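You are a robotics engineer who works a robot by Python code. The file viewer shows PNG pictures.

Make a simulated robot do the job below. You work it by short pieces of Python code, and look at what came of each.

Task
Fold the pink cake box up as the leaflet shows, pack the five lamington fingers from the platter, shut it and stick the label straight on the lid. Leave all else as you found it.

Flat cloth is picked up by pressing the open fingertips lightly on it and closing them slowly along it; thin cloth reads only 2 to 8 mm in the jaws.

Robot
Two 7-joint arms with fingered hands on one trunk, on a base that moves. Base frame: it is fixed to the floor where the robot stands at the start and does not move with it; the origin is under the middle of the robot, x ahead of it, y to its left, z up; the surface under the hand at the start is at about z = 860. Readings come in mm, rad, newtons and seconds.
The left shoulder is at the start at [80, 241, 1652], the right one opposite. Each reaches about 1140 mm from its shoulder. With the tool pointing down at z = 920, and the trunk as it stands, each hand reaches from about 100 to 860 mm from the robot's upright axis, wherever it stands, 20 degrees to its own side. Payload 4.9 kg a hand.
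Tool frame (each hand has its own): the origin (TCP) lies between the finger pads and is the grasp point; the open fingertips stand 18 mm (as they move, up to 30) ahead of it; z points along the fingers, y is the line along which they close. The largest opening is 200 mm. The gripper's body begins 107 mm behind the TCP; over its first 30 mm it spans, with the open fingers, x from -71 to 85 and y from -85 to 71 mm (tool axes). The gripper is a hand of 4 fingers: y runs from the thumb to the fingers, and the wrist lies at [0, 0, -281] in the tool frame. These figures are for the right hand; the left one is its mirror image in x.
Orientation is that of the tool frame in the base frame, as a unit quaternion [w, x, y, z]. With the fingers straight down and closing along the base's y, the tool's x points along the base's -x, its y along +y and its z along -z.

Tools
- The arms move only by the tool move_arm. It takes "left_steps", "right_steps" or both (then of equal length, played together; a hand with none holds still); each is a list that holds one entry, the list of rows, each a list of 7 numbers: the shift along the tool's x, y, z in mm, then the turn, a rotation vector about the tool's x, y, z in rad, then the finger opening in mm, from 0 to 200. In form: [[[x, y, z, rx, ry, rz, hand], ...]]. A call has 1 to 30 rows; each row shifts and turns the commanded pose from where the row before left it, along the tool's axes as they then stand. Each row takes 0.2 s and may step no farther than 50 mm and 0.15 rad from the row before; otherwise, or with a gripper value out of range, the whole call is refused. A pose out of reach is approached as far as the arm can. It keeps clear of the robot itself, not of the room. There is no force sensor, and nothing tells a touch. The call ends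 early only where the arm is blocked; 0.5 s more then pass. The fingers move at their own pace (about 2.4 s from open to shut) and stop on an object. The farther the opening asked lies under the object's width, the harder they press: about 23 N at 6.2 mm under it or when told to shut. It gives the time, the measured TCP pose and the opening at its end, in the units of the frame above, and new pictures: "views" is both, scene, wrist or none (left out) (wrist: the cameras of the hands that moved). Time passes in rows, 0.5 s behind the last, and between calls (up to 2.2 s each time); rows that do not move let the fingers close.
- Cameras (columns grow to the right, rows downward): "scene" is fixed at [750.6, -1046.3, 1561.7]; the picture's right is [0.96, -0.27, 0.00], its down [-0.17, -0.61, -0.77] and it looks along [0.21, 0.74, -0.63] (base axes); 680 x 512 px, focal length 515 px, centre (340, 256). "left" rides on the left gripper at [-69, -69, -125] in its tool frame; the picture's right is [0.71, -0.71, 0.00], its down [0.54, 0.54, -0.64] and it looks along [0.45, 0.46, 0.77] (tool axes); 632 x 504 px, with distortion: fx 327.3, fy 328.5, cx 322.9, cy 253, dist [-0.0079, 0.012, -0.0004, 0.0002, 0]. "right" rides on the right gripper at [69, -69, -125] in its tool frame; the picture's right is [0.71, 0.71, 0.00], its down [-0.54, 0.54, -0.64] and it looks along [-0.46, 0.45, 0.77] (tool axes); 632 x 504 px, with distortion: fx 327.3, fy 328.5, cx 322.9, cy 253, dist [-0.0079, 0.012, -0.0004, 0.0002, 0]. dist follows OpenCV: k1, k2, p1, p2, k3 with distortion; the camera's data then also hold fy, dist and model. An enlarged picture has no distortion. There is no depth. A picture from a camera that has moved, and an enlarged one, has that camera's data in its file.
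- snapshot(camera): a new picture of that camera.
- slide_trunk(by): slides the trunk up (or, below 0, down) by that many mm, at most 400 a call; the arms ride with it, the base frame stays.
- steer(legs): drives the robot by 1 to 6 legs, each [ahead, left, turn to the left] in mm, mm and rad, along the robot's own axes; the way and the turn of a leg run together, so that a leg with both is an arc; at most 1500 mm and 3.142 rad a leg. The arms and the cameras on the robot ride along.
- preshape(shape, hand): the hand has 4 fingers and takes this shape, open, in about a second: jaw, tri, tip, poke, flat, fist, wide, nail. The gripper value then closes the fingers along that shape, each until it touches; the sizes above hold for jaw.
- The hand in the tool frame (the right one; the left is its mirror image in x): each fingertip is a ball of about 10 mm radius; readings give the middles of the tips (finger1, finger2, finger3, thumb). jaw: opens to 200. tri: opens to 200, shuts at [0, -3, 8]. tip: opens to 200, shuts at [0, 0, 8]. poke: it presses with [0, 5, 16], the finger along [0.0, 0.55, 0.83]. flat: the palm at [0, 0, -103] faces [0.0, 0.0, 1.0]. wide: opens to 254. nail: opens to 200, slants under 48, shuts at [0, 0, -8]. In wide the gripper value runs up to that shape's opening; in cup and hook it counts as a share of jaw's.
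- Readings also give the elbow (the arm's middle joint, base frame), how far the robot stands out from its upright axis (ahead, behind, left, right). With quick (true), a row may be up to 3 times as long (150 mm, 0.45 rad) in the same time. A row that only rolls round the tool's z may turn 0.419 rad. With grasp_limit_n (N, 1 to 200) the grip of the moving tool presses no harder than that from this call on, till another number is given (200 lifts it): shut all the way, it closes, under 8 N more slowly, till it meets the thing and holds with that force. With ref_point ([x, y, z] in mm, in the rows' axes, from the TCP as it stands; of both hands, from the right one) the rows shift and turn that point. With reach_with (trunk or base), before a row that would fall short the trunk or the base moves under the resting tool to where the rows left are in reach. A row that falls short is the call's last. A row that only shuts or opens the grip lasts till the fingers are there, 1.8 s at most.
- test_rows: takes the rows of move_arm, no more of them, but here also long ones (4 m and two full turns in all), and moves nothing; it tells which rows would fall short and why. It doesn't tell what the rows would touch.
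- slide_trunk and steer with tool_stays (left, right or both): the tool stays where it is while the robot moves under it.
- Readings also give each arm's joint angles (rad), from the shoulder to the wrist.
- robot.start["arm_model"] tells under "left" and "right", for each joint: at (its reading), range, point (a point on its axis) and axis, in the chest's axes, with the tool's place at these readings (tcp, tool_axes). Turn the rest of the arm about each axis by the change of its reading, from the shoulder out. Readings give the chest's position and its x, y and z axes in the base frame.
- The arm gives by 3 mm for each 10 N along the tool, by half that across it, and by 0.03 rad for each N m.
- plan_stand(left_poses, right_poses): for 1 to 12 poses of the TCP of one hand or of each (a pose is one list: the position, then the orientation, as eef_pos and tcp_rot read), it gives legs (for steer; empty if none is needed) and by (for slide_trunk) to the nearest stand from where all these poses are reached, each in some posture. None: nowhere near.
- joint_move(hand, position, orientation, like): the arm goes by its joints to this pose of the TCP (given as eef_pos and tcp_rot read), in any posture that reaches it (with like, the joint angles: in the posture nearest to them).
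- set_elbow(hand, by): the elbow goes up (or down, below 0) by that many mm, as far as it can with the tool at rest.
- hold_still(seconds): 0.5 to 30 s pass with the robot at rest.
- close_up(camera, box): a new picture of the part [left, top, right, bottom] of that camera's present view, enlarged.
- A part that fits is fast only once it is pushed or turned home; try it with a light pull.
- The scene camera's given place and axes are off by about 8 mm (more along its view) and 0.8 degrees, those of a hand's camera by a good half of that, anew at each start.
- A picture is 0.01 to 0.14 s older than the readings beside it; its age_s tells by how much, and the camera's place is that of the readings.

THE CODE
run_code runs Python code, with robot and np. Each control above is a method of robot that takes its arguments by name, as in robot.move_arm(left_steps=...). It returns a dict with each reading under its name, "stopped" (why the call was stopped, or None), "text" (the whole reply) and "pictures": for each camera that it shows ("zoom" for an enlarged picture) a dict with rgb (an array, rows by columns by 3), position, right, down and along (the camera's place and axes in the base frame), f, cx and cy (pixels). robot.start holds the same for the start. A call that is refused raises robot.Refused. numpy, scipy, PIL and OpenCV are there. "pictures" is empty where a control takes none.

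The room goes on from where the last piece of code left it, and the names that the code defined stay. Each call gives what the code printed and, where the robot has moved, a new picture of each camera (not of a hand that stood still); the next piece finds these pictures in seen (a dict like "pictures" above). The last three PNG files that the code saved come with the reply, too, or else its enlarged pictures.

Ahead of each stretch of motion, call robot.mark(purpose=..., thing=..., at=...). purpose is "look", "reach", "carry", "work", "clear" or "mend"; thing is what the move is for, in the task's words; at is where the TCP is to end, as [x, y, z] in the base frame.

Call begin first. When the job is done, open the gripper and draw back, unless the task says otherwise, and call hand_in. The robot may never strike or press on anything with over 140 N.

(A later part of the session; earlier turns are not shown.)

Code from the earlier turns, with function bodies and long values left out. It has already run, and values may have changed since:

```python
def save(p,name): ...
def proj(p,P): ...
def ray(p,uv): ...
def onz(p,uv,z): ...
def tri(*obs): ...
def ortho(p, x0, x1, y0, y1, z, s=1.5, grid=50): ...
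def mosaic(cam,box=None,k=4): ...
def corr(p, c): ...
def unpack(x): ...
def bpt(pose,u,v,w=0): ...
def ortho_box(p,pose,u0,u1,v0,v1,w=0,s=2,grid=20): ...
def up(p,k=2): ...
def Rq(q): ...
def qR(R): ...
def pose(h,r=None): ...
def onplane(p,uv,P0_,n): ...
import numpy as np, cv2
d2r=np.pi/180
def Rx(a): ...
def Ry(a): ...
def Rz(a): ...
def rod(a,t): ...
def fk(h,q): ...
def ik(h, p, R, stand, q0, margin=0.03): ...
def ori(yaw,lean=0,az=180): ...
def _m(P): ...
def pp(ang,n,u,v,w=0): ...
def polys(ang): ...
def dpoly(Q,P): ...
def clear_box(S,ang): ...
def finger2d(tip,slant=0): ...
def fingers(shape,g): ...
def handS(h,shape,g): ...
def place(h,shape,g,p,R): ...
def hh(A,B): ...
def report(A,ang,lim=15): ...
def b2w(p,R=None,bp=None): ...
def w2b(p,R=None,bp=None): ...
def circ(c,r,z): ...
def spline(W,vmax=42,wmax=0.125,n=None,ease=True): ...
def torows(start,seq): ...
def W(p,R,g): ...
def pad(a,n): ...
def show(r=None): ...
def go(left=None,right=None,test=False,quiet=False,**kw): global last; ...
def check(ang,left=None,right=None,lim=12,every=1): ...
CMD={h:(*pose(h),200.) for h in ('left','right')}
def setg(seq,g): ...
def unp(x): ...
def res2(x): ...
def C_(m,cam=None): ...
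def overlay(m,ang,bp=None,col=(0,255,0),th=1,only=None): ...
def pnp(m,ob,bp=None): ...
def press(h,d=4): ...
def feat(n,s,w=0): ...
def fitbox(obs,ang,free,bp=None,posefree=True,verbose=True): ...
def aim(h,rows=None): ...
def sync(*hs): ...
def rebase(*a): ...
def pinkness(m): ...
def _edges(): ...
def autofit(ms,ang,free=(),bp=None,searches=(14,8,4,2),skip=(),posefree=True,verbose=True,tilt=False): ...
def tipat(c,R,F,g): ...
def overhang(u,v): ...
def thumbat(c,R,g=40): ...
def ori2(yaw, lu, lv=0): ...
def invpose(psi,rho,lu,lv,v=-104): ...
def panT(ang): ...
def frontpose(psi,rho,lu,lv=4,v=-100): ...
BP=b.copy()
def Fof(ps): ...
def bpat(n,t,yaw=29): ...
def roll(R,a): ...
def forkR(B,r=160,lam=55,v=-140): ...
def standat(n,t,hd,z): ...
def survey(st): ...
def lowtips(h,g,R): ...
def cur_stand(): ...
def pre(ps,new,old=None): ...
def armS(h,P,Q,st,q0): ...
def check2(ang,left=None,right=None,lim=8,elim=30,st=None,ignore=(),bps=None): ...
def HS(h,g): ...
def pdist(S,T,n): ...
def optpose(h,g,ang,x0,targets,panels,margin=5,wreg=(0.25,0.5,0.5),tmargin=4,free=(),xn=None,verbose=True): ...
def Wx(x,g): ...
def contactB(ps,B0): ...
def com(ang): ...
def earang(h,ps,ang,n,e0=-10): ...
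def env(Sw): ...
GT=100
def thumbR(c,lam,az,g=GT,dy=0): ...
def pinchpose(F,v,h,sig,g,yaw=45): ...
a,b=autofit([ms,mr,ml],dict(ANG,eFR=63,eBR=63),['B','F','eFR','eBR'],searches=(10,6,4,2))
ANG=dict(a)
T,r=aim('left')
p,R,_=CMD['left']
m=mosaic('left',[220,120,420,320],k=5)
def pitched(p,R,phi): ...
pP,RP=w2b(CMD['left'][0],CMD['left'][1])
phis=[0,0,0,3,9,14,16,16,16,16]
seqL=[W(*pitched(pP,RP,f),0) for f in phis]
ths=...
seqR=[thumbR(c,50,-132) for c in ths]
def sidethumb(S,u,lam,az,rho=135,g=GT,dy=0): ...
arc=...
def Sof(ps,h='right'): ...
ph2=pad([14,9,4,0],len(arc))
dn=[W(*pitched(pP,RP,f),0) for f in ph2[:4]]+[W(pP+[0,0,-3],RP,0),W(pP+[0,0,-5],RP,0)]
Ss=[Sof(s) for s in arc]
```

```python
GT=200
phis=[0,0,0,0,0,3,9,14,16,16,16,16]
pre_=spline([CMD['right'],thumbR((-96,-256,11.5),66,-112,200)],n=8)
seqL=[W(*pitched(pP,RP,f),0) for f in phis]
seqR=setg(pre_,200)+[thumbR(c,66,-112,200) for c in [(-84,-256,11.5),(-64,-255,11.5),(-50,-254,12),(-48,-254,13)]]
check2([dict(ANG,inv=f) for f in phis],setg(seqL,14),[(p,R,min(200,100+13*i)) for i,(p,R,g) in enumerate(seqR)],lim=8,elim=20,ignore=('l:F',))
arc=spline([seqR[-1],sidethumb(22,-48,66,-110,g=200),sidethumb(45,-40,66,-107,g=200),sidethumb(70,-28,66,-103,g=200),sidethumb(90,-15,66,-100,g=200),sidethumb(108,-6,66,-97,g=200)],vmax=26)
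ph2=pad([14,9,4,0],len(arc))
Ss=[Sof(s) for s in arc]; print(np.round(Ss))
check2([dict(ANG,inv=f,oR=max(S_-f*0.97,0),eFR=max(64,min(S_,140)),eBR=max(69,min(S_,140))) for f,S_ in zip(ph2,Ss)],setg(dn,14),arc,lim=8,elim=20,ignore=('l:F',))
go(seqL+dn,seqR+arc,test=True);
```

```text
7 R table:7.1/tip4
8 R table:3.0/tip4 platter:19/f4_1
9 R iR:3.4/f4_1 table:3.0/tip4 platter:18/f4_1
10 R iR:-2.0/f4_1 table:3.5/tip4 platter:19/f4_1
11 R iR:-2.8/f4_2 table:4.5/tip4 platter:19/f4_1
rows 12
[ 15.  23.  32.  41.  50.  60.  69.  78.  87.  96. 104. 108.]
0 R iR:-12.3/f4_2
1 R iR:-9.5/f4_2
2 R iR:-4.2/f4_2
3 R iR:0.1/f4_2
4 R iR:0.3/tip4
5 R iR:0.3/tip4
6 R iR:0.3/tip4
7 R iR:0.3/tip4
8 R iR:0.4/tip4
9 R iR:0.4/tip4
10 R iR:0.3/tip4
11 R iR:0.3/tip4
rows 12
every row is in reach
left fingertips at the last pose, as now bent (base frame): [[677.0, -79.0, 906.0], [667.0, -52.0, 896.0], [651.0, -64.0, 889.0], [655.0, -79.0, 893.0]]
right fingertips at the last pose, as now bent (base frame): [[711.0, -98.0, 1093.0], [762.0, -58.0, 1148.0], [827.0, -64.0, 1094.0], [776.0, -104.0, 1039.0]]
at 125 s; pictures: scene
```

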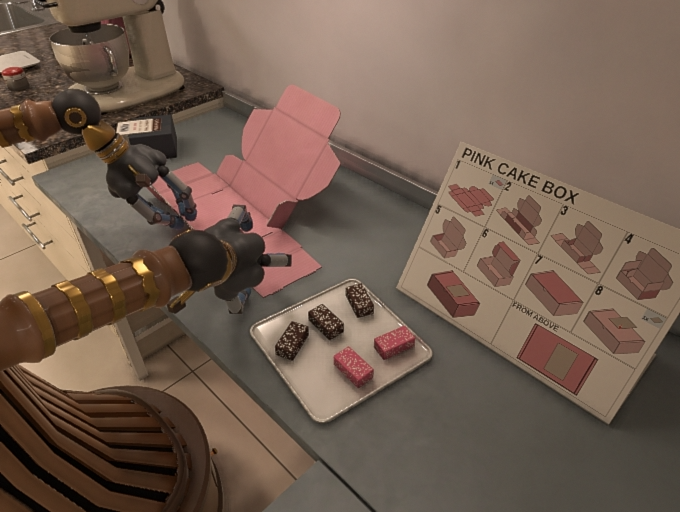

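```python
pre_=spline([CMD['right'],thumbR((-98,-257,13),66,-112,200)],n=8)
phis=[0,0,0,0,2,7,13,16.5,17,17,17,17]
seqL=[W(*pitched(pP,RP,f),0) for f in phis]
seqR=setg(pre_,200)+[thumbR(c,66,-112,200) for c in [(-85,-257,13),(-65,-256,13),(-51,-255,13),(-47,-254,13.5)]]
robot.mark(purpose='reach',thing='right side wall of the cake box',at=[float(x) for x in seqR[-1][0]])
go(seqL,seqR)
ms=mosaic('scene',[70,60,380,330],k=3); mr=mosaic('right',[0,0,632,420],k=2)
a,b=autofit([ms,mr],dict(ANG,inv=16),['inv','B','F'],searches=(12,8,4,2))
overlay(ms,a,b).save('a.png'); overlay(mr,a,b).save('b.png')
```

```text
TEXT ["left joints allow a turn about the tool's z of: [4.189, -1.92]", "right joints allow a turn about the tool's z of: [4.887, -1.396]"]
left box [-77.1  13.6  92.8] err [-0.4  0.1 -1.3] rot [ 0.2 -0.3 -0.2] g 2.2 q [-0.08, -0.222, -0.367, 2.089, 0.129, -1.669, 1.105]
   tips [[-13.9, 1.7, 5.8], [-2.0, 12.4, 6.8], [8.6, 1.4, 8.1], [0.0, -7.9, 8.1]]
right box [ -32.9 -218.   115.8] err [-0.4  1.2 -1.4] rot [ 0.2  0.1 -0.2] g 199.7 q [-0.838, -0.717, 0.815, 1.834, 1.742, -0.995, -1.595]
   tips [[110.7, 0.2, 7.9], [-0.2, 109.4, 8.7], [-109.8, -0.3, 8.1], [0.3, -110.7, 7.8]]
t 127.8 stopped None base [309.4, -260.7, 0.525] chest [309.4, -259.6, 1581.6]
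shift [3.2 2.7 0.1] pose [755.2 -38.9] 23.66 {'inv': (16.8, 0.2), 'B': (48.0, 0.2), 'F': (60.8, 0.4)} n [169, 143] rms 0.45 camerr [[-0.  -0.  -0. ]
 [-0.5  0.3  0. ]]
at 128 s; pictures: scene, right, left, a.png, b.png
```

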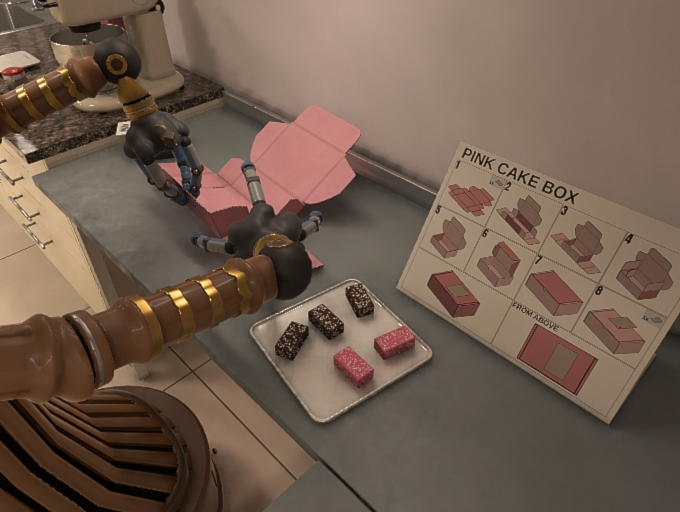

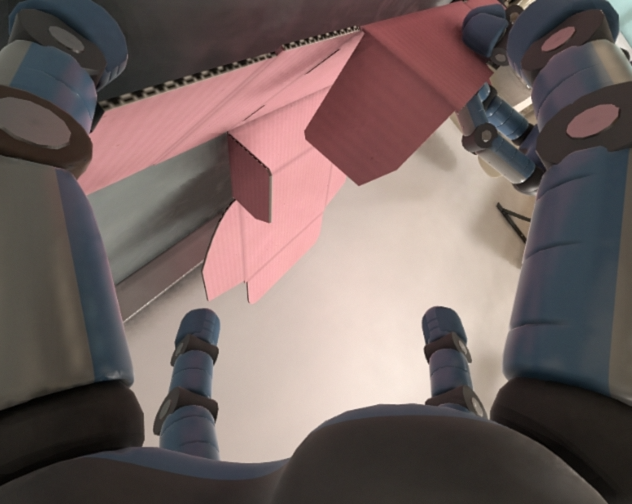

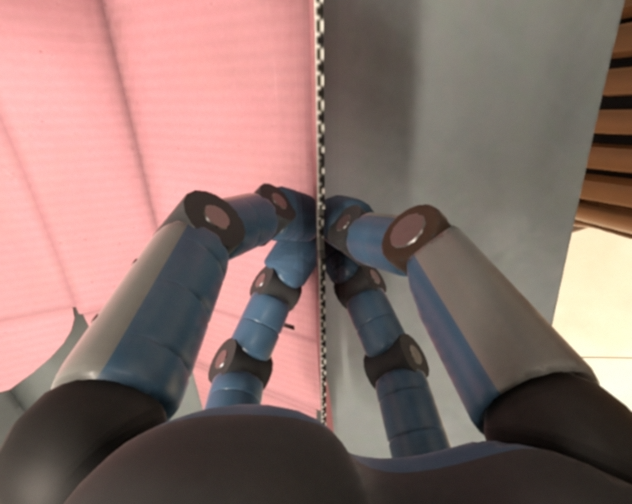

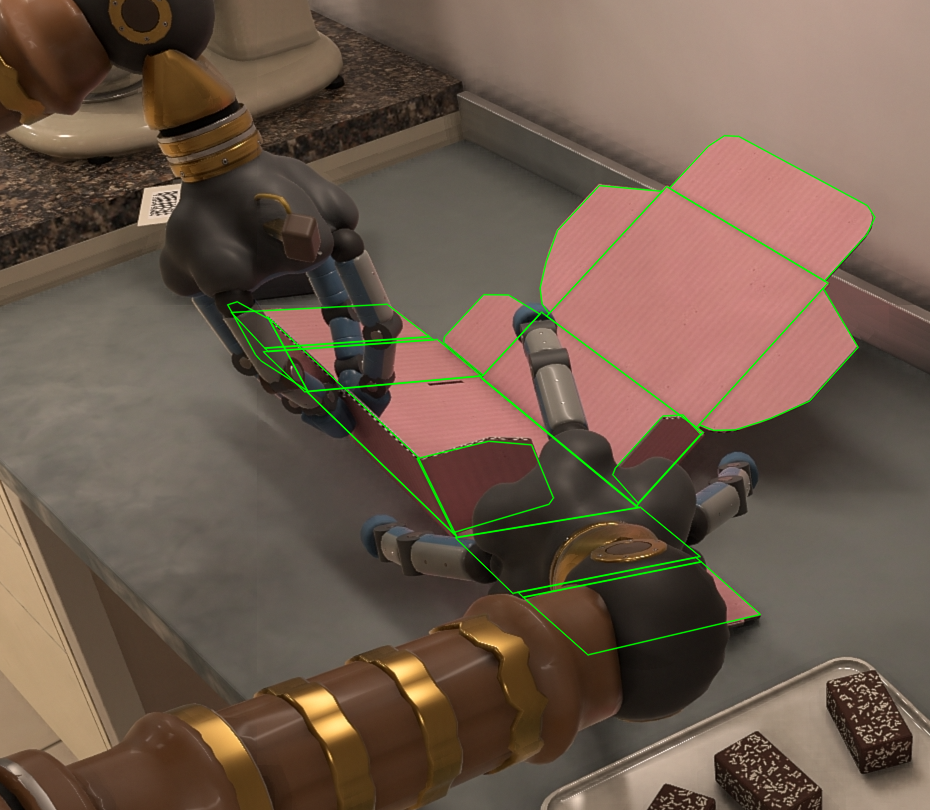

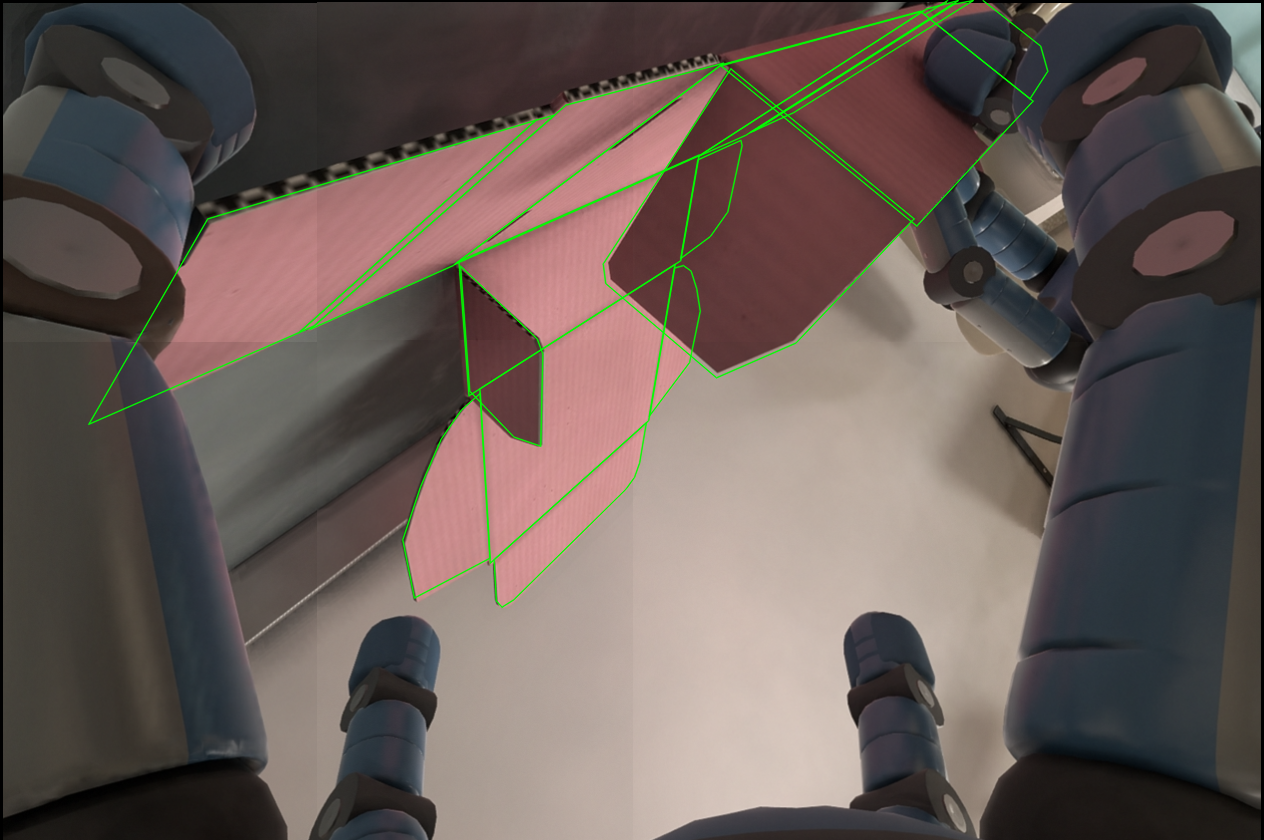

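```python
dn=[W(*pitched(pP,RP,f),0) for f in (15,10,5,1)]+[W(pP+[0,0,-2],RP,0),W(pP+[0,0,-5],RP,0)]
BP[:2]=BP[:2]*.4+b[:2]*.6
arc=spline([CMD['right'],sidethumb(22,-48,66,-110,g=200),sidethumb(45,-42,66,-107,g=200),sidethumb(70,-30,66,-103,g=200),sidethumb(90,-16,66,-100,g=200),sidethumb(108,-8,66,-97,g=200)],vmax=24)
arc=[CMD['right']]*2+arc
robot.mark(purpose='work',thing='right side wall of the cake box',at=[float(x) for x in arc[-1][0]])
go(dn,arc)
ms=mosaic('scene',[70,60,380,330],k=3); mr=mosaic('right',[0,0,632,420],k=2); ml=mosaic('left',[0,0,632,380],k=2)
save(ms,'a.png'); save(mr,'b.png')
```

```text
TEXT ["left joints allow a turn about the tool's z of: [4.887, -0.524]", "right joints allow a turn about the tool's z of: [4.189, -1.745]"]
left box [-100.3   14.1   41.9] err [-0.3  1.5  1.8] rot [ 0.3 -0.4 -0.2] g 2.1 q [-0.126, -0.463, -0.33, 2.075, -0.005, -1.147, 0.997]
   tips [[-13.9, 1.7, 5.8], [-2.0, 12.4, 6.8], [8.6, 1.4, 8.1], [0.0, -7.9, 8.1]]
right box [ -3.4 -51.  235.6] err [ 0.4 -0.7  1.4] rot [-0.4  0.2 -0.3] g 199.7 q [-1.243, -0.604, 0.997, 2.059, 1.499, -1.056, -1.155]
   tips [[110.7, 0.2, 7.9], [-0.2, 109.4, 8.7], [-109.8, -0.3, 8.1], [0.3, -110.7, 7.8]]
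t 131.1 stopped None base [309.4, -260.7, 0.525] chest [308.3, -258.1, 1583.7]
at 131 s; pictures: scene, right, left, a.png, b.png
```

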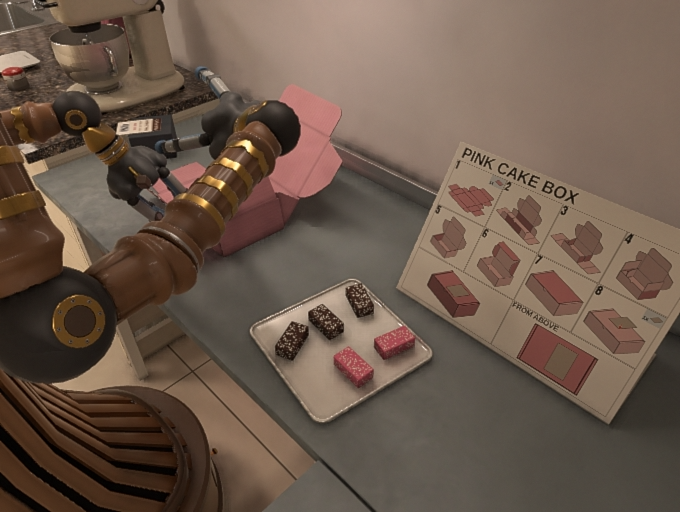

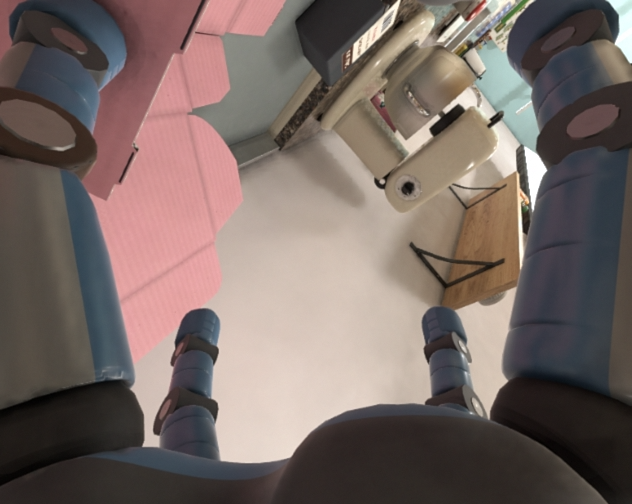

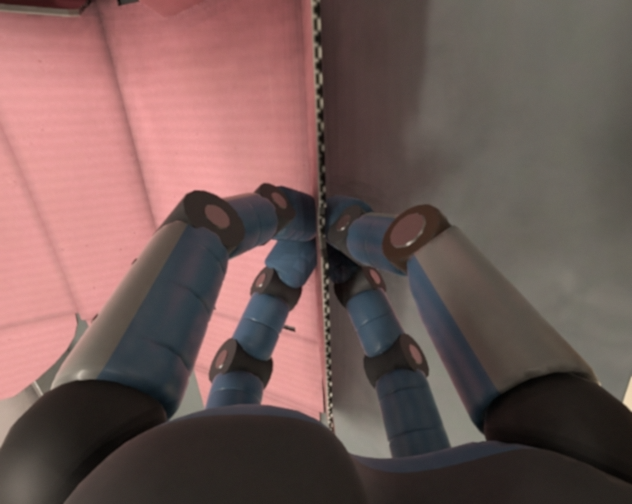

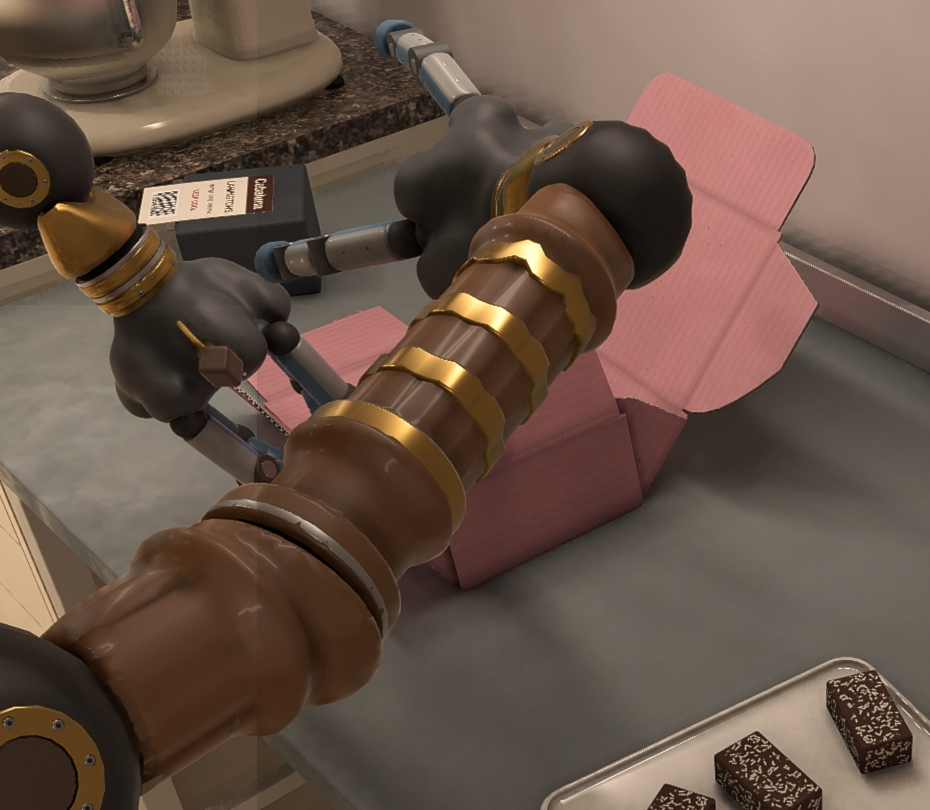

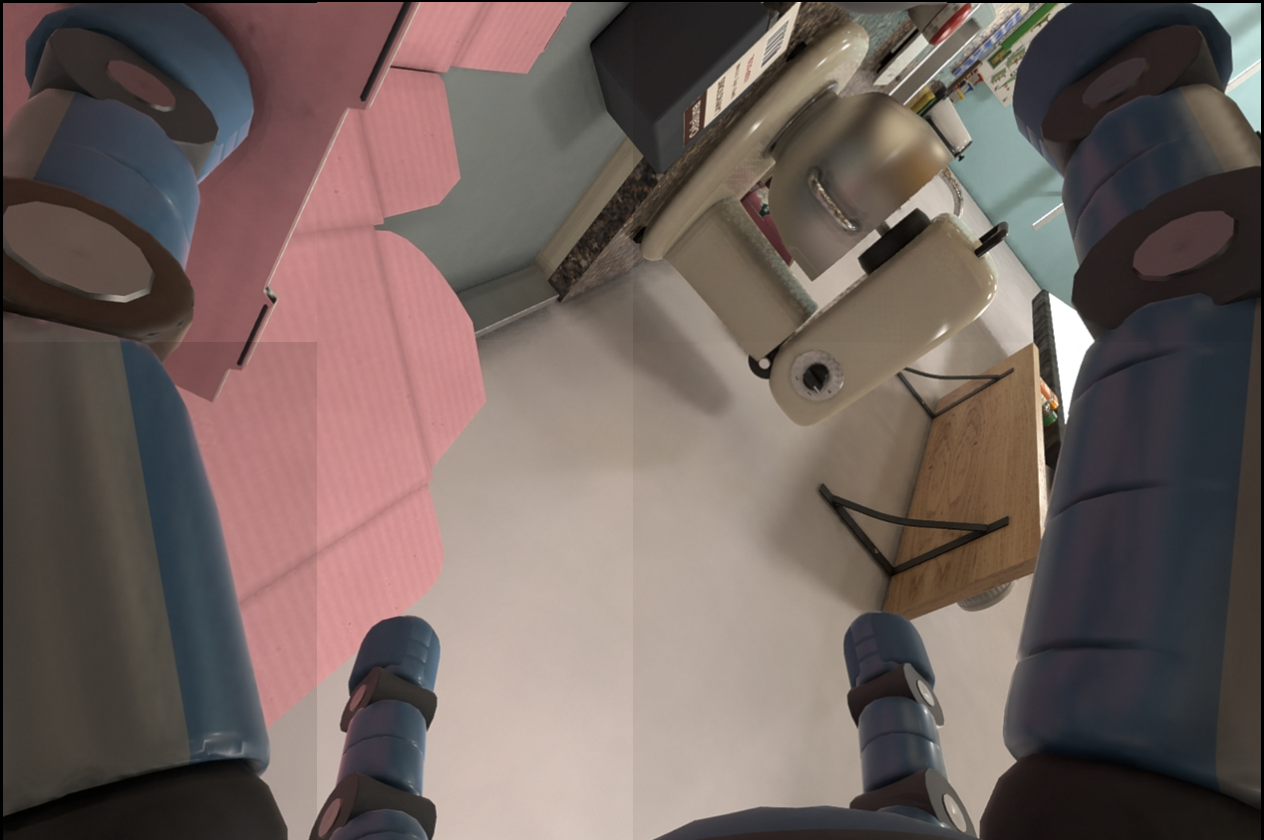

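```python
ms=mosaic('scene',[120,70,380,290],k=5)
a,b=autofit([ms,mr,ml],dict(ANG,oR=100,sR=5,iR=5,eBR=102,eFR=115),['B','F','oR','sR','eBR'],searches=(10,6,4,2))
overlay(ms,a,b).save('a.png'); overlay(mr,a,b).save('b.png')
```

```text
shift [-0.8  3.   1.2] pose [753.2 -37. ] 24.71 {'B': (48.1, 0.1), 'F': (107.6, 1.3), 'oR': (96.7, 1.5), 'sR': (17.2, 3.4), 'eBR': (104.8, 3.4)} n [88, 90, 12] rms 0.4 camerr [[-0.  -0.  -0. ]
 [-0.2  0.7 -0.8]
 [-0.8 -0.   0.2]]
at 131 s; pictures: a.png, b.png
```

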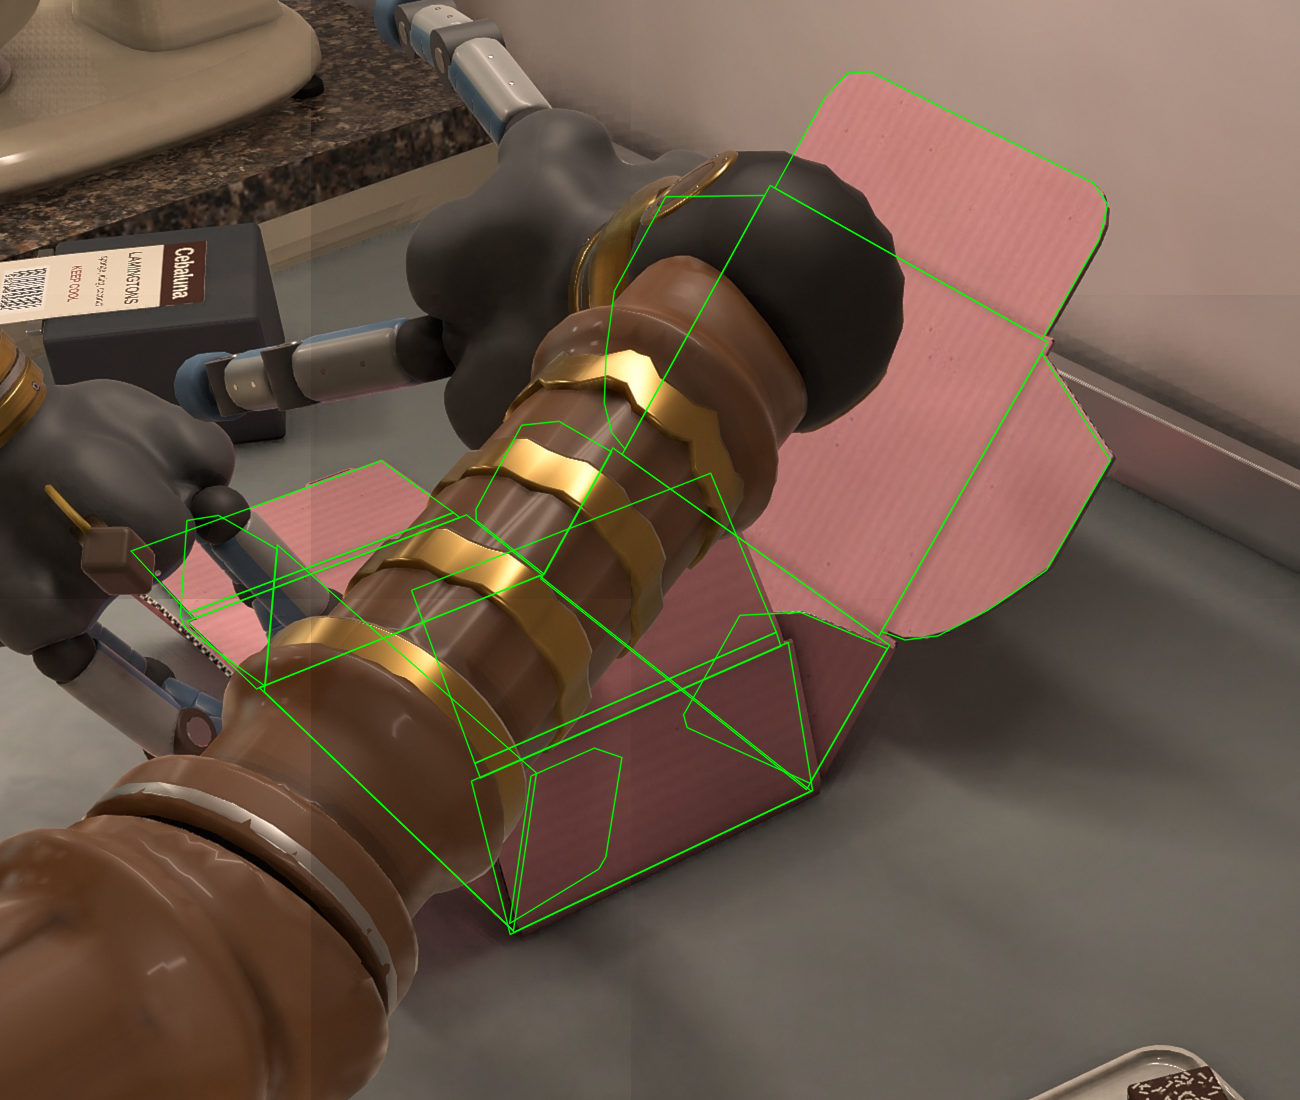

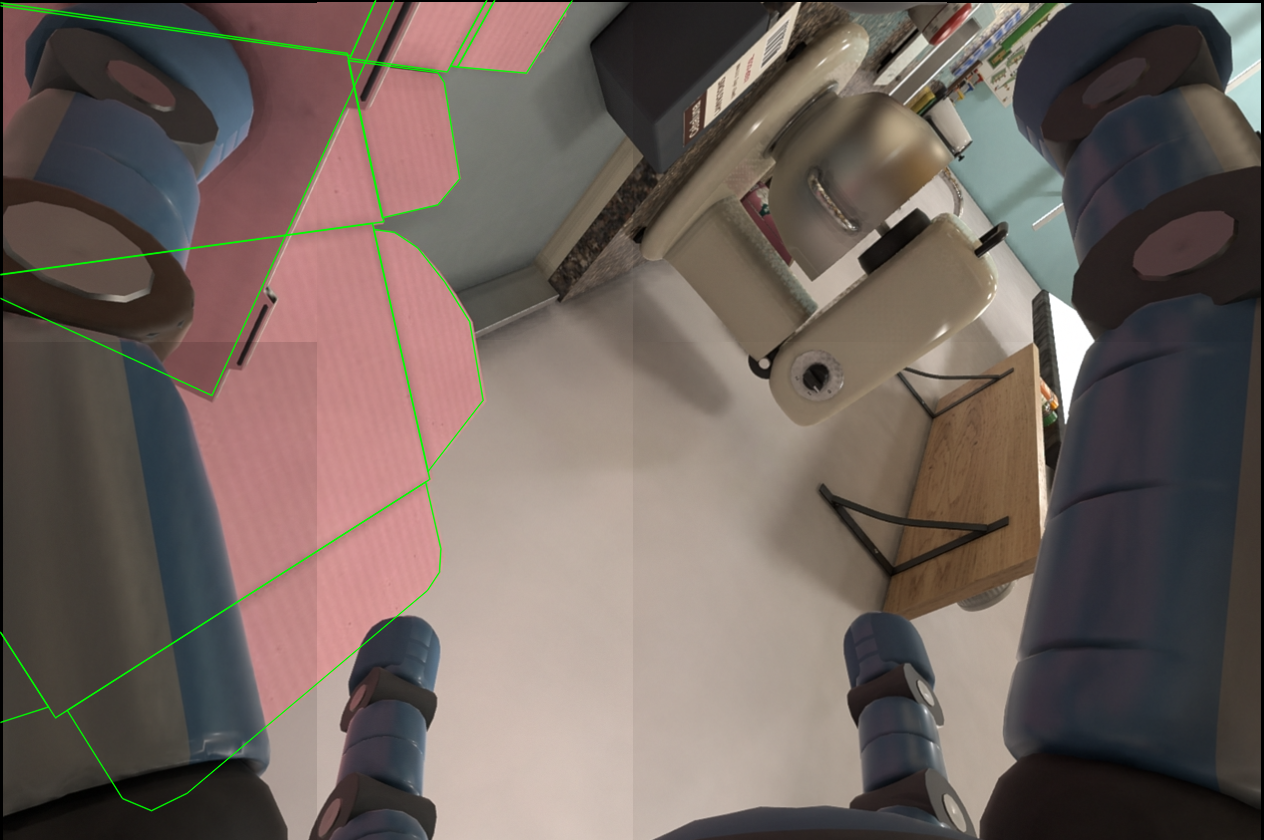

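```python
from scipy.optimize import brentq
def simear(S0,e0,mu,F0=48):
    ke,kS=0.325,0.66; s,h0=68,3
    def corner(F,e):
        F*=d2r; e*=d2r; return np.array([h0*np.cos(F)-s*np.sin(e)*np.sin(F),s*np.cos(e)-3+np.sin(e),h0*np.sin(F)+s*np.sin(e)*np.cos(F)])
    def Sang(p): r=np.hypot(p[1],p[2]); return np.degrees(np.arctan2(p[2],p[1])-np.arcsin(min(1/r,1)))
    e=e0; prev=None
    for F in np.arange(F0,90.01,0.25):
        p=corner(F,e)
        if prev is None: prev=(p[0],np.hypot(p[1],p[2]))
        def res(e):
            p=corner(F,e); S=Sang(p); rho=np.hypot(p[1],p[2]); N=max(kS*(S0-S)/rho,0); Sr=S*d2r
            n=np.array([0,-np.sin(Sr),np.cos(Sr)]); r=np.array([0,np.cos(Sr),np.sin(Sr)]); sl=np.array([p[0]-prev[0],rho-prev[1]]); sl=sl/np.hypot(np.linalg.norm(sl),1e-3)
            f=N*(n-mu*(sl[0]*np.array([1,0,0])+sl[1]*r)); J=(corner(F,e+.01)-p)/(.01*d2r); return f@J-ke*(e-e0)
        de=0.02*np.sign(res(e)); k=0
        while k<2000 and de!=0 and res(e+de)*de>0: e+=de; k+=1
        p=corner(F,e); prev=(p[0],np.hypot(p[1],p[2]))
    return round(e,1),round(min(Sang(p),S0),1)
for S0 in (42,45,50,55,60):
    print(S0,[(mu,e0,simear(S0,e0,mu)) for mu in (.3,.5,.8) for e0 in (64,70)])
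```

```text
42 [(0.3, 64, (np.float64(86.6), np.float64(40.4))), (0.3, 70, (np.float64(86.7), np.float64(40.9))), (0.5, 64, (np.float64(68.5), np.float64(5.0))), (0.5, 70, (np.float64(86.6), np.float64(40.1))), (0.8, 64, (np.float64(58.7), np.float64(3.4))), (0.8, 70, (np.float64(65.7), np.float64(4.4)))]
45 [(0.3, 64, (np.float64(86.9), np.float64(43.6))), (0.3, 70, (np.float64(86.9), np.float64(43.9))), (0.5, 64, (np.float64(86.8), np.float64(43.0))), (0.5, 70, (np.float64(86.9), np.float64(43.6))), (0.8, 64, (np.float64(59.5), np.float64(3.5))), (0.8, 70, (np.float64(66.7), np.float64(4.6)))]
50 [(0.3, 64, (np.float64(87.2), np.float64(48.8))), (0.3, 70, (np.float64(87.2), np.float64(49.1))), (0.5, 64, (np.float64(87.2), np.float64(48.5))), (0.5, 70, (np.float64(87.2), np.float64(48.8))), (0.8, 64, (np.float64(62.0), np.float64(3.8))), (0.8, 70, (np.float64(70.5), np.float64(5.5)))]
55 [(0.3, 64, (np.float64(87.5), np.float64(54.0))), (0.3, 70, (np.float64(87.5), np.float64(54.0))), (0.5, 64, (np.float64(87.5), np.float64(53.7))), (0.5, 70, (np.float64(87.5), np.float64(54.0))), (0.8, 64, (np.float64(67.5), np.float64(4.8))), (0.8, 70, (np.float64(87.5), np.float64(53.7)))]
60 [(0.3, 64, (np.float64(87.8), np.float64(59.0))), (0.3, 70, (np.float64(87.8), np.float64(59.0))), (0.5, 64, (np.float64(87.8), np.float64(59.0))), (0.5, 70, (np.float64(87.8), np.float64(59.0))), (0.8, 64, (np.float64(87.8), np.float64(58.6))), (0.8, 70, (np.float64(87.8), np.float64(59.0)))]
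at 131 s; pictures: none, as the robot has not moved
```

```python
BP[:]=b; ANG=dict(ANG,B=48.1,F=63)
pP,RP=w2b(CMD['left'][0],CMD['left'][1]); print(pP, w2b(CMD['right'][0]+CMD['right'][1]@[0,-110,8]))
ov=spline([CMD['right'],sidethumb(97,-14,66,-95,rho=100,g=200),sidethumb(95,-20,65,-92,rho=68,g=200),sidethumb(108,-22,63,-90,rho=62,g=200),sidethumb(124,-22,62,-88,rho=61,g=200)],vmax=17)
Ss=[Sof(s) for s in ov]; print(np.round(Ss))
cl=CMD['left']
check2([dict(ANG,oR=min(S_,97) if i<3 else S_,sR=6,iR=6,eFR=min(150,90+(S_-90)*2),eBR=min(140,90+(S_-90)*1.4)) for i,S_ in enumerate(Ss)],[(cl[0],cl[1],14)],ov,lim=10,elim=20,ignore=('l:F',))
for s_ in ov: print(hh(place('left','jaw',14,cl[0],cl[1]),place('right','jaw',200,s_[0],s_[1])))
```

```text
[-100.9   11.7   40.1] [-10.3 -90.2 130.5]
[105. 101.  98.  96.  95.  96. 108. 118. 124.]
0 R iR:-6.8/tip4
1 R iR:-0.4/tip4
2 R iR:3.8/tip4 | hh (24.5, 'cam', 'tip1')
3 R oR:8.6/tip4 sR:4.4/tip4 iR:2.8/tip4 | hh (18.3, 'cam', 'tip1')
4 R oR:0.4/tip4 sR:0.4/tip4 iR:2.5/tip4 | hh (14.6, 'cam', 'tip1')
5 R oR:0.4/tip4 sR:4.3/tip4 iR:9.5/tip4 | hh (13.8, 'cam', 'tip1')
6 R oR:0.3/tip4 sR:7.5/tip4 | hh (9.4, 'cam', 'tip1')
7 R oR:0.3/tip4 sR:8.7/tip4 | hh (7.7, 'cam', 'f1_2')
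8 R oR:0.3/tip4 sR:8.4/tip4 | hh (7.8, 'cam', 'f1_2')
rows 9
(37.4, 'palm', 'tip1')
(32.8, 'cam', 'tip1')
(24.5, 'cam', 'tip1')
(18.3, 'cam', 'tip1')
(14.6, 'cam', 'tip1')
(13.8, 'cam', 'tip1')
(9.4, 'cam', 'tip1')
(7.7, 'cam', 'f1_2')
(7.8, 'cam', 'f1_2')
at 131 s; pictures: none, as the robot has not moved
```

```python
best=None
for u in (-14,-8):
  for lam in (66,74):
    for az in (-97,-88):
        s_=sidethumb(123,u,lam,az,rho=61,g=200); print(u,lam,az,hh(place('left','jaw',14,cl[0],cl[1]),place('right','jaw',200,s_[0],s_[1])),report(place('right','jaw',200,*w2b(s_[0],s_[1])),dict(ANG,oR=122,sR=0,eFR=150,eBR=140),25))
```

```text
-14 66 -97 (15.0, 'f1_0', 'tip1') {'oR': (-0.7, 'tip4'), 'sR': (7.7, 'tip4'), 'iR': (13.3, 'tip4')}
-14 66 -88 (14.7, 'cam', 'f1_2') {'oR': (-0.7, 'tip4'), 'sR': (7.7, 'tip4'), 'iR': (13.3, 'tip4')}
-14 74 -97 (17.1, 'cam', 'f1_2') {'oR': (-0.7, 'tip4'), 'sR': (7.7, 'tip4'), 'iR': (13.3, 'tip4')}
-14 74 -88 (16.6, 'cam', 'tip1') {'oR': (-0.7, 'tip4'), 'sR': (7.7, 'tip4'), 'iR': (13.3, 'tip4')}
-8 66 -97 (14.3, 'f1_0', 'tip1') {'oR': (-0.7, 'tip4'), 'sR': (7.7, 'tip4'), 'iR': (13.3, 'tip4')}
-8 66 -88 (20.1, 'cam', 'f1_2') {'oR': (-0.7, 'tip4'), 'sR': (7.7, 'tip4'), 'iR': (13.3, 'tip4')}
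-8 74 -97 (22.8, 'cam', 'f1_2') {'oR': (-0.7, 'tip4'), 'sR': (7.7, 'tip4'), 'iR': (13.3, 'tip4')}
-8 74 -88 (21.9, 'cam', 'tip1') {'oR': (-0.7, 'tip4'), 'sR': (7.7, 'tip4'), 'iR': (13.3, 'tip4')}
at 131 s; pictures: none, as the robot has not moved
```

```python
ov=spline([CMD['right'],sidethumb(96,-12,68,-95,rho=100,g=200),sidethumb(94,-13,70,-94,rho=68,g=200),sidethumb(108,-13,70,-93,rho=62,g=200),sidethumb(123,-13,70,-92,rho=61,g=200)],vmax=17)
go(right=ov,test=True)
robot.mark(purpose='work',thing='right side wall of the cake box',at=[float(x) for x in ov[-1][0]])
go([(cl[0]+[0,0,-4],cl[1],0)],ov)
ms=mosaic('scene',[120,70,380,290],k=5); mr=mosaic('right',[0,0,632,420],k=2)
a,b=autofit([ms,mr],dict(ANG,oR=118,sR=0,iR=0,eBR=130,eFR=145),['B','oR'],searches=(10,6,4,2))
overlay(ms,a,b).save('a.png')
```

```text
every row is in reach
right fingertips at the last pose, as now bent (base frame): [[665.0, -136.0, 1021.0], [752.0, -59.0, 1125.0], [868.0, -52.0, 1021.0], [781.0, -128.0, 918.0]]
TEXT ["left joints allow a turn about the tool's z of: [4.887, -0.524]", "right joints allow a turn about the tool's z of: [5.061, -1.396]"]
left box [-102.7   13.7   39.8] err [-2.5  1.1  3.7] rot [ 0.6 -0.8 -0.2] g 2.1 q [-0.127, -0.471, -0.323, 2.075, -0.003, -1.131, 0.99]
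   tips [[-14.5, 1.6, 5.8], [-2.0, 12.4, 6.8], [8.6, 1.4, 8.1], [0.0, -7.9, 8.1]]
right box [-12.  -68.9 165. ] err [ 1.6 -3.6  3.4] rot [-1.6 -1.2 -0.2] g 200.2 q [-1.271, -0.562, 1.012, 1.827, 1.644, -1.141, -1.463]
   tips [[110.7, 0.2, 7.9], [-0.2, 109.4, 8.7], [-109.8, -0.3, 8.1], [0.3, -110.7, 7.8]]
t 133.3 stopped None base [309.4, -260.7, 0.525] chest [308.0, -260.5, 1582.6]
shift [0.2 2.7 0.2] pose [753.4 -34.3] 24.89 {'B': (40.5, 0.2), 'oR': (116.4, 0.8)} n [99, 38] rms 0.39 camerr [[ 0.  -0.  -0. ]
 [ 0.4 -0.9 -0.9]]
at 133 s; pictures: scene, right, a.png
```

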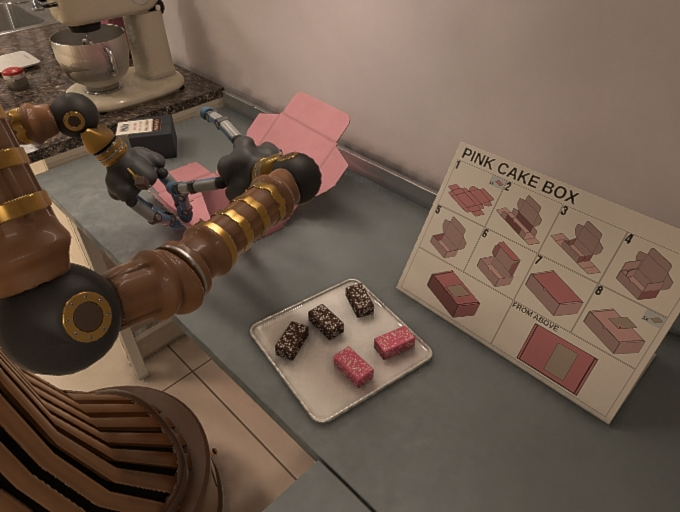

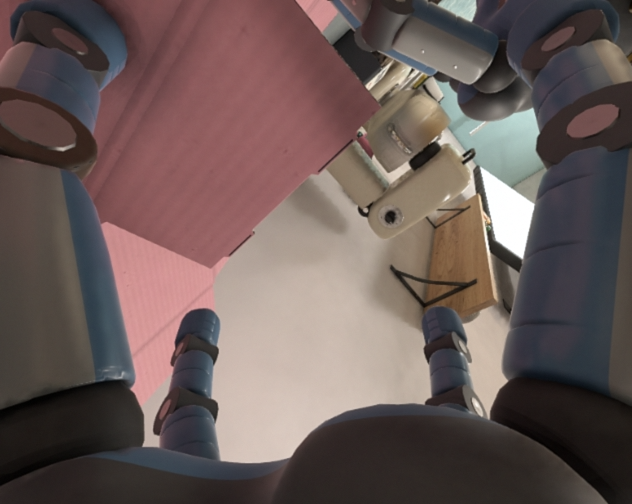

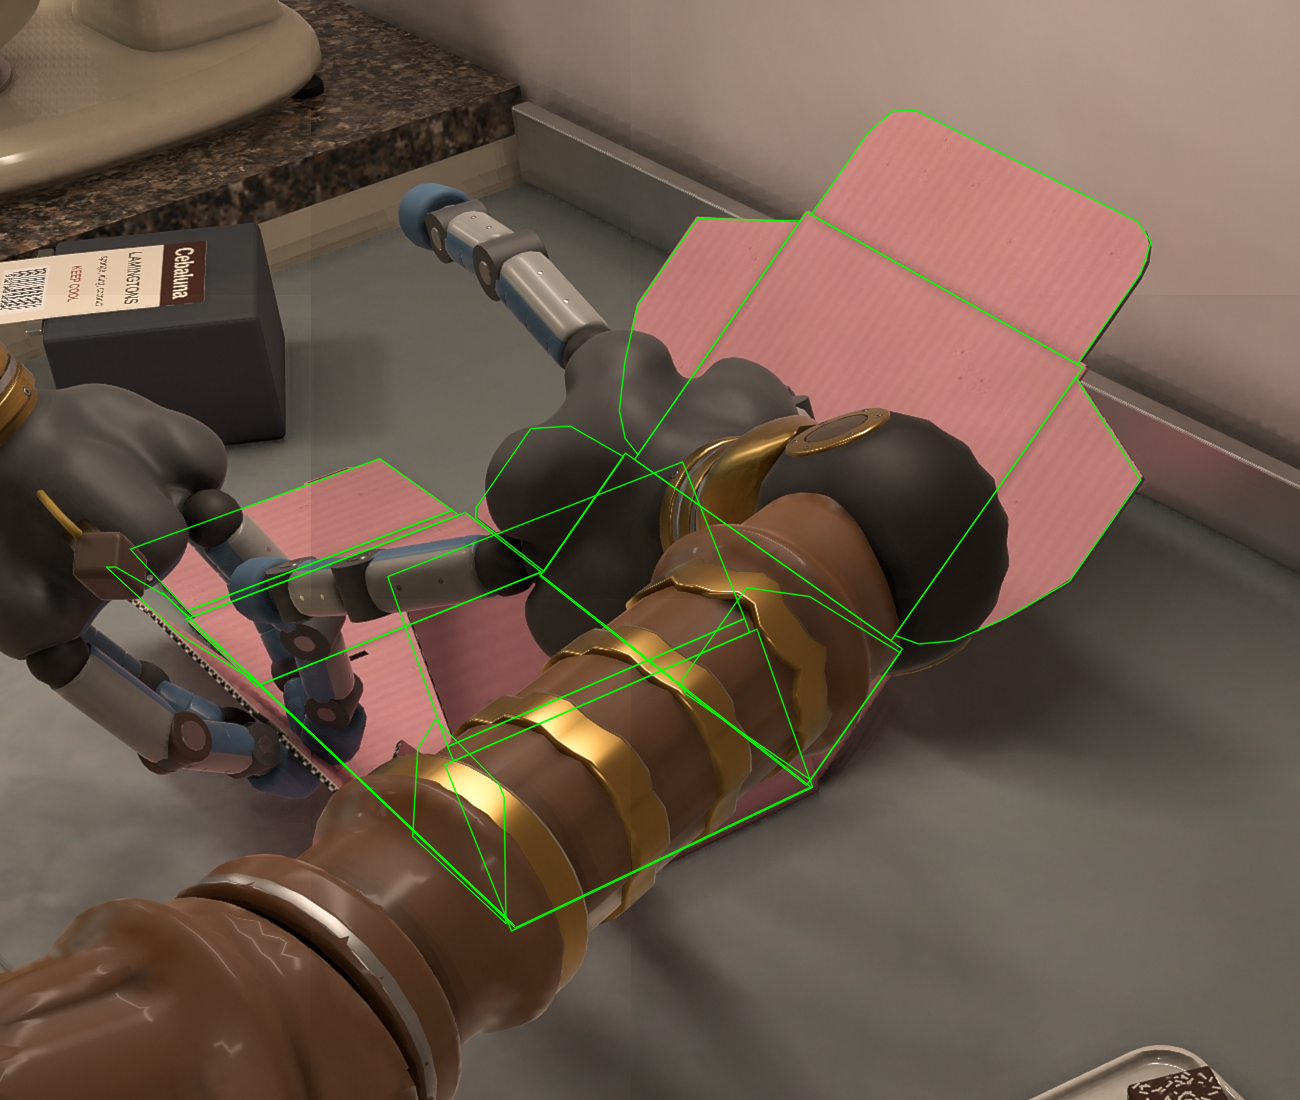

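```python
BP[:]=b; ANG=dict(ANG,B=48.5,F=64,oR=52,sR=0,iR=0,eFR=70,eBR=70)
def mir(x): x=np.array(x,float).copy(); x[[1,3,5]]*=-1; return x
A0=dict(ANG,oR=0,eFR=-7)
EB2={}; G=44
for e,B,yaw,lam,az,hh_,s_ in ((0,49,2,48,-88,132,-170),(25,56,14,48,-88,127,-168),(55,52,32,50,-90,122,-168),(90,49,45,52,-95,120,-168),(115,47,45,52,-104,120,-168),(138,45,40,50,-114,120,-169)):
    an=dict(A0,B=B,eBR=e); R=ori(yaw,lam,az); S,N=place('right','jaw',G,np.zeros(3),R); x0=np.r_[pp(an,'eBR',hh_,s_,-14)-S[N.index('tip2'),:3],yaw,lam,az]
    EB2[e]=mir(optpose('right',G,an,x0,[('tip2','eBR',(hh_,s_,-13),(.5,.6,1))],['eBR','flR','B','lid','eFR','oR','iR'],free=[('tip2','eBR'),('f2_2','eBR'),('tip3','eBR'),('f3_2','eBR')],margin=6,wreg=(.5,1,1)))
# right hand: off the panel, then astride the front wall
RH=ori(45,4,0); hpR=np.array([-76,-28,24.0]); g0=130
r1=spline([CMD['right'],sidethumb(100,-22,68,-94,rho=72,g=200),sidethumb(72,-45,60,-100,rho=100,g=200),sidethumb(50,-72,50,-110,rho=120,g=200),thumbR((-105,-185,100),38,-122,200),W([-98,-60,140],ori(47,16,-150),g0),W([-86,-32,104],ori(45,10,-175),g0),W(hpR+[-6,0,46],ori(45,0,0),g0),W(hpR+[-1,0,14],RH,g0)],vmax=40)
print([round(s[2]) for s in r1]); print(np.round([w2b(s[0]+s[1]@[0,-110,8]) for s in r1[:12]]))
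```

```text
[  97. -180.   42.    2.   48.  -87.] {'tip1': [135.0, -153.0, 24.0], 'tip2': [139.0, -173.0, -17.0], 'tip3': [100.0, -195.0, -9.0], 'tip4': [97.0, -175.0, 32.0]} {'eBR': (-1.0, 'f2_2'), 'table': (3.9, 'tip3')}
[  66. -181.   47.   14.   48.  -88.] {'tip1': [121.0, -172.0, 30.0], 'tip2': [127.0, -168.0, -15.0], 'tip3': [91.0, -193.0, -22.0], 'tip4': [84.0, -198.0, 22.0]} {'eBR': (-0.4, 'f2_2')}
[  48. -172.   50.   32.   50.  -90.] {'tip1': [101.0, -197.0, 15.0], 'tip2': [122.0, -168.0, -13.0], 'tip3': [89.0, -174.0, -44.0], 'tip4': [68.0, -202.0, -16.0]} {'eBR': (0.5, 'tip2')}
[  42. -146.   53.   45.   52.  -95.] {'tip1': [88.0, -201.0, -12.0], 'tip2': [120.0, -169.0, -13.0], 'tip3': [94.0, -144.0, -41.0], 'tip4': [62.0, -176.0, -40.0]} {'eBR': (0.7, 'tip2')}
[  45. -122.   51.   45.   52. -104.] {'tip1': [84.0, -194.0, -20.0], 'tip2': [120.0, -168.0, -13.0], 'tip3': [97.0, -132.0, -28.0], 'tip4': [61.0, -157.0, -35.0]} {'eBR': (0.5, 'tip2')}
[  52.  -99.   45.   40.   50. -114.] {'tip1': [82.0, -190.0, -24.0], 'tip2': [120.0, -169.0, -13.0], 'tip3': [98.0, -129.0, -15.0], 'tip4': [60.0, -151.0, -26.0]} {'eBR': (0.5, 'tip2')}
[200, 200, 200, 200, 200, 200, 200, 193, 175, 158, 140, 130, 130, 130, 130, 130]
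[[ -20. -112.   68.]
 [ -33. -138.   82.]
 [ -47. -164.   90.]
 [ -61. -188.   86.]
 [ -72. -204.   83.]
 [ -83. -202.   89.]
 [ -96. -191.   96.]
 [-111. -182.  103.]
 [-130. -171.  107.]
 [-150. -159.  108.]
 [-164. -145.  106.]
 [-166. -129.   99.]]
at 133 s; pictures: none, as the robot has not moved
```

```python
def lag(seq,g,rate=12):
    out=[]
    for p,R,t in seq: g=g+np.clip(max(t,12)-g,-rate,rate*1.3); out.append((p,R,g))
    return out
r1=[(p,R,200 if i<5 else g0) for i,(p,R,g) in enumerate(r1)]+[W(hpR+[0,0,3],RH,g0),W(hpR+[0,0,-5],RH,g0),W(hpR+[0,0,-10],RH,g0)]
pP,RP=w2b(CMD['left'][0],CMD['left'][1]); e0=EB2[0]+[5,0,2,0,0,0]
l1=spline([W(pP+[0,0,9],RP,G),W(pP+[-22,8,62],RP,G),W([-70,120,128],ori(25,32,115),G),Wx([50,205,100,2,42,90],G),Wx(e0+[3,34,10,0,-2,0],G),Wx(e0,G)],vmax=40)
l1=[CMD['left']]*4+[W(pP+[0,0,9],RP,0)]+[W(pP+[0,0,9],RP,G)]*2+l1
print(len(l1),len(r1))
n=max(len(l1),len(r1)); Ss=[max(Sof((s[0],s[1],200)),52) if i<5 else 52 for i,s in enumerate(pad(r1,n))]
check2([dict(ANG,oR=S_,eFR=max(70,S_),eBR=max(70,S_)) for S_ in Ss],lag(pad(l1,n),12),lag(pad(r1,n),200),lim=7,elim=22)
go(l1,r1,test=True);
```

```text
21 19
0 L F:-10.8/f1_2 | R oR:0.3/tip4 sR:2.6/tip4 | hh (11.2, 'cam', 'tip1')
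1 L F:-10.8/f1_2 | R eFR:4.8/tip4 oR:3.1/tip4 sR:0.5/tip4 iR:0.4/tip4 | hh (9.3, 'cam', 'tip1')
2 L F:-10.8/f1_2 | R iR:0.3/tip4 | hh (11.9, 'cam', 'tip1')
3 L F:-10.8/f1_2 | R iR:0.3/tip4 | hh (17.2, 'cam', 'tip1')
4 L F:-6.8/f1_2 | R iR:3.6/f4_2 | hh (20.8, 'cam', 'tip1')
5 L F:-1.4/f1_2 | R iR:-1.3/tip4 | hh (13.6, 'cam', 'tip1')
6 L F:4.0/f1_2 | hh (2.5, 'cam', 'f1_2')
7 L F:5.6/f2_2 | hh (2.1, 'cam', 'f1_1')
8 hh (-5.8, 'cam', 'f1_1')
9 hh (0.4, 'cam', 'f1_0')
15 R F:5.5/f1_2
16 R base:4.8/tip2 F:6.4/f1_1 table:6.8/tip2
17 R base:-3.2/tip2 table:-1.2/tip2
18 R base:-8.2/tip2 table:-6.2/tip2
19 R base:-8.2/tip2 table:-6.2/tip2
20 L eBL:1.5/tip3 table:5.9/tip3 | R base:-8.2/tip2 table:-6.2/tip2
rows 21
every row is in reach
left fingertips at the last pose, as now bent (base frame): [[777.0, 159.0, 913.0], [785.0, 170.0, 903.0], [773.0, 171.0, 894.0], [766.0, 163.0, 901.0]]
right fingertips at the last pose, as now bent (base frame): [[593.0, -53.0, 874.0], [734.0, 12.0, 863.0], [799.0, -129.0, 863.0], [658.0, -194.0, 873.0]]
at 133 s; pictures: scene
```

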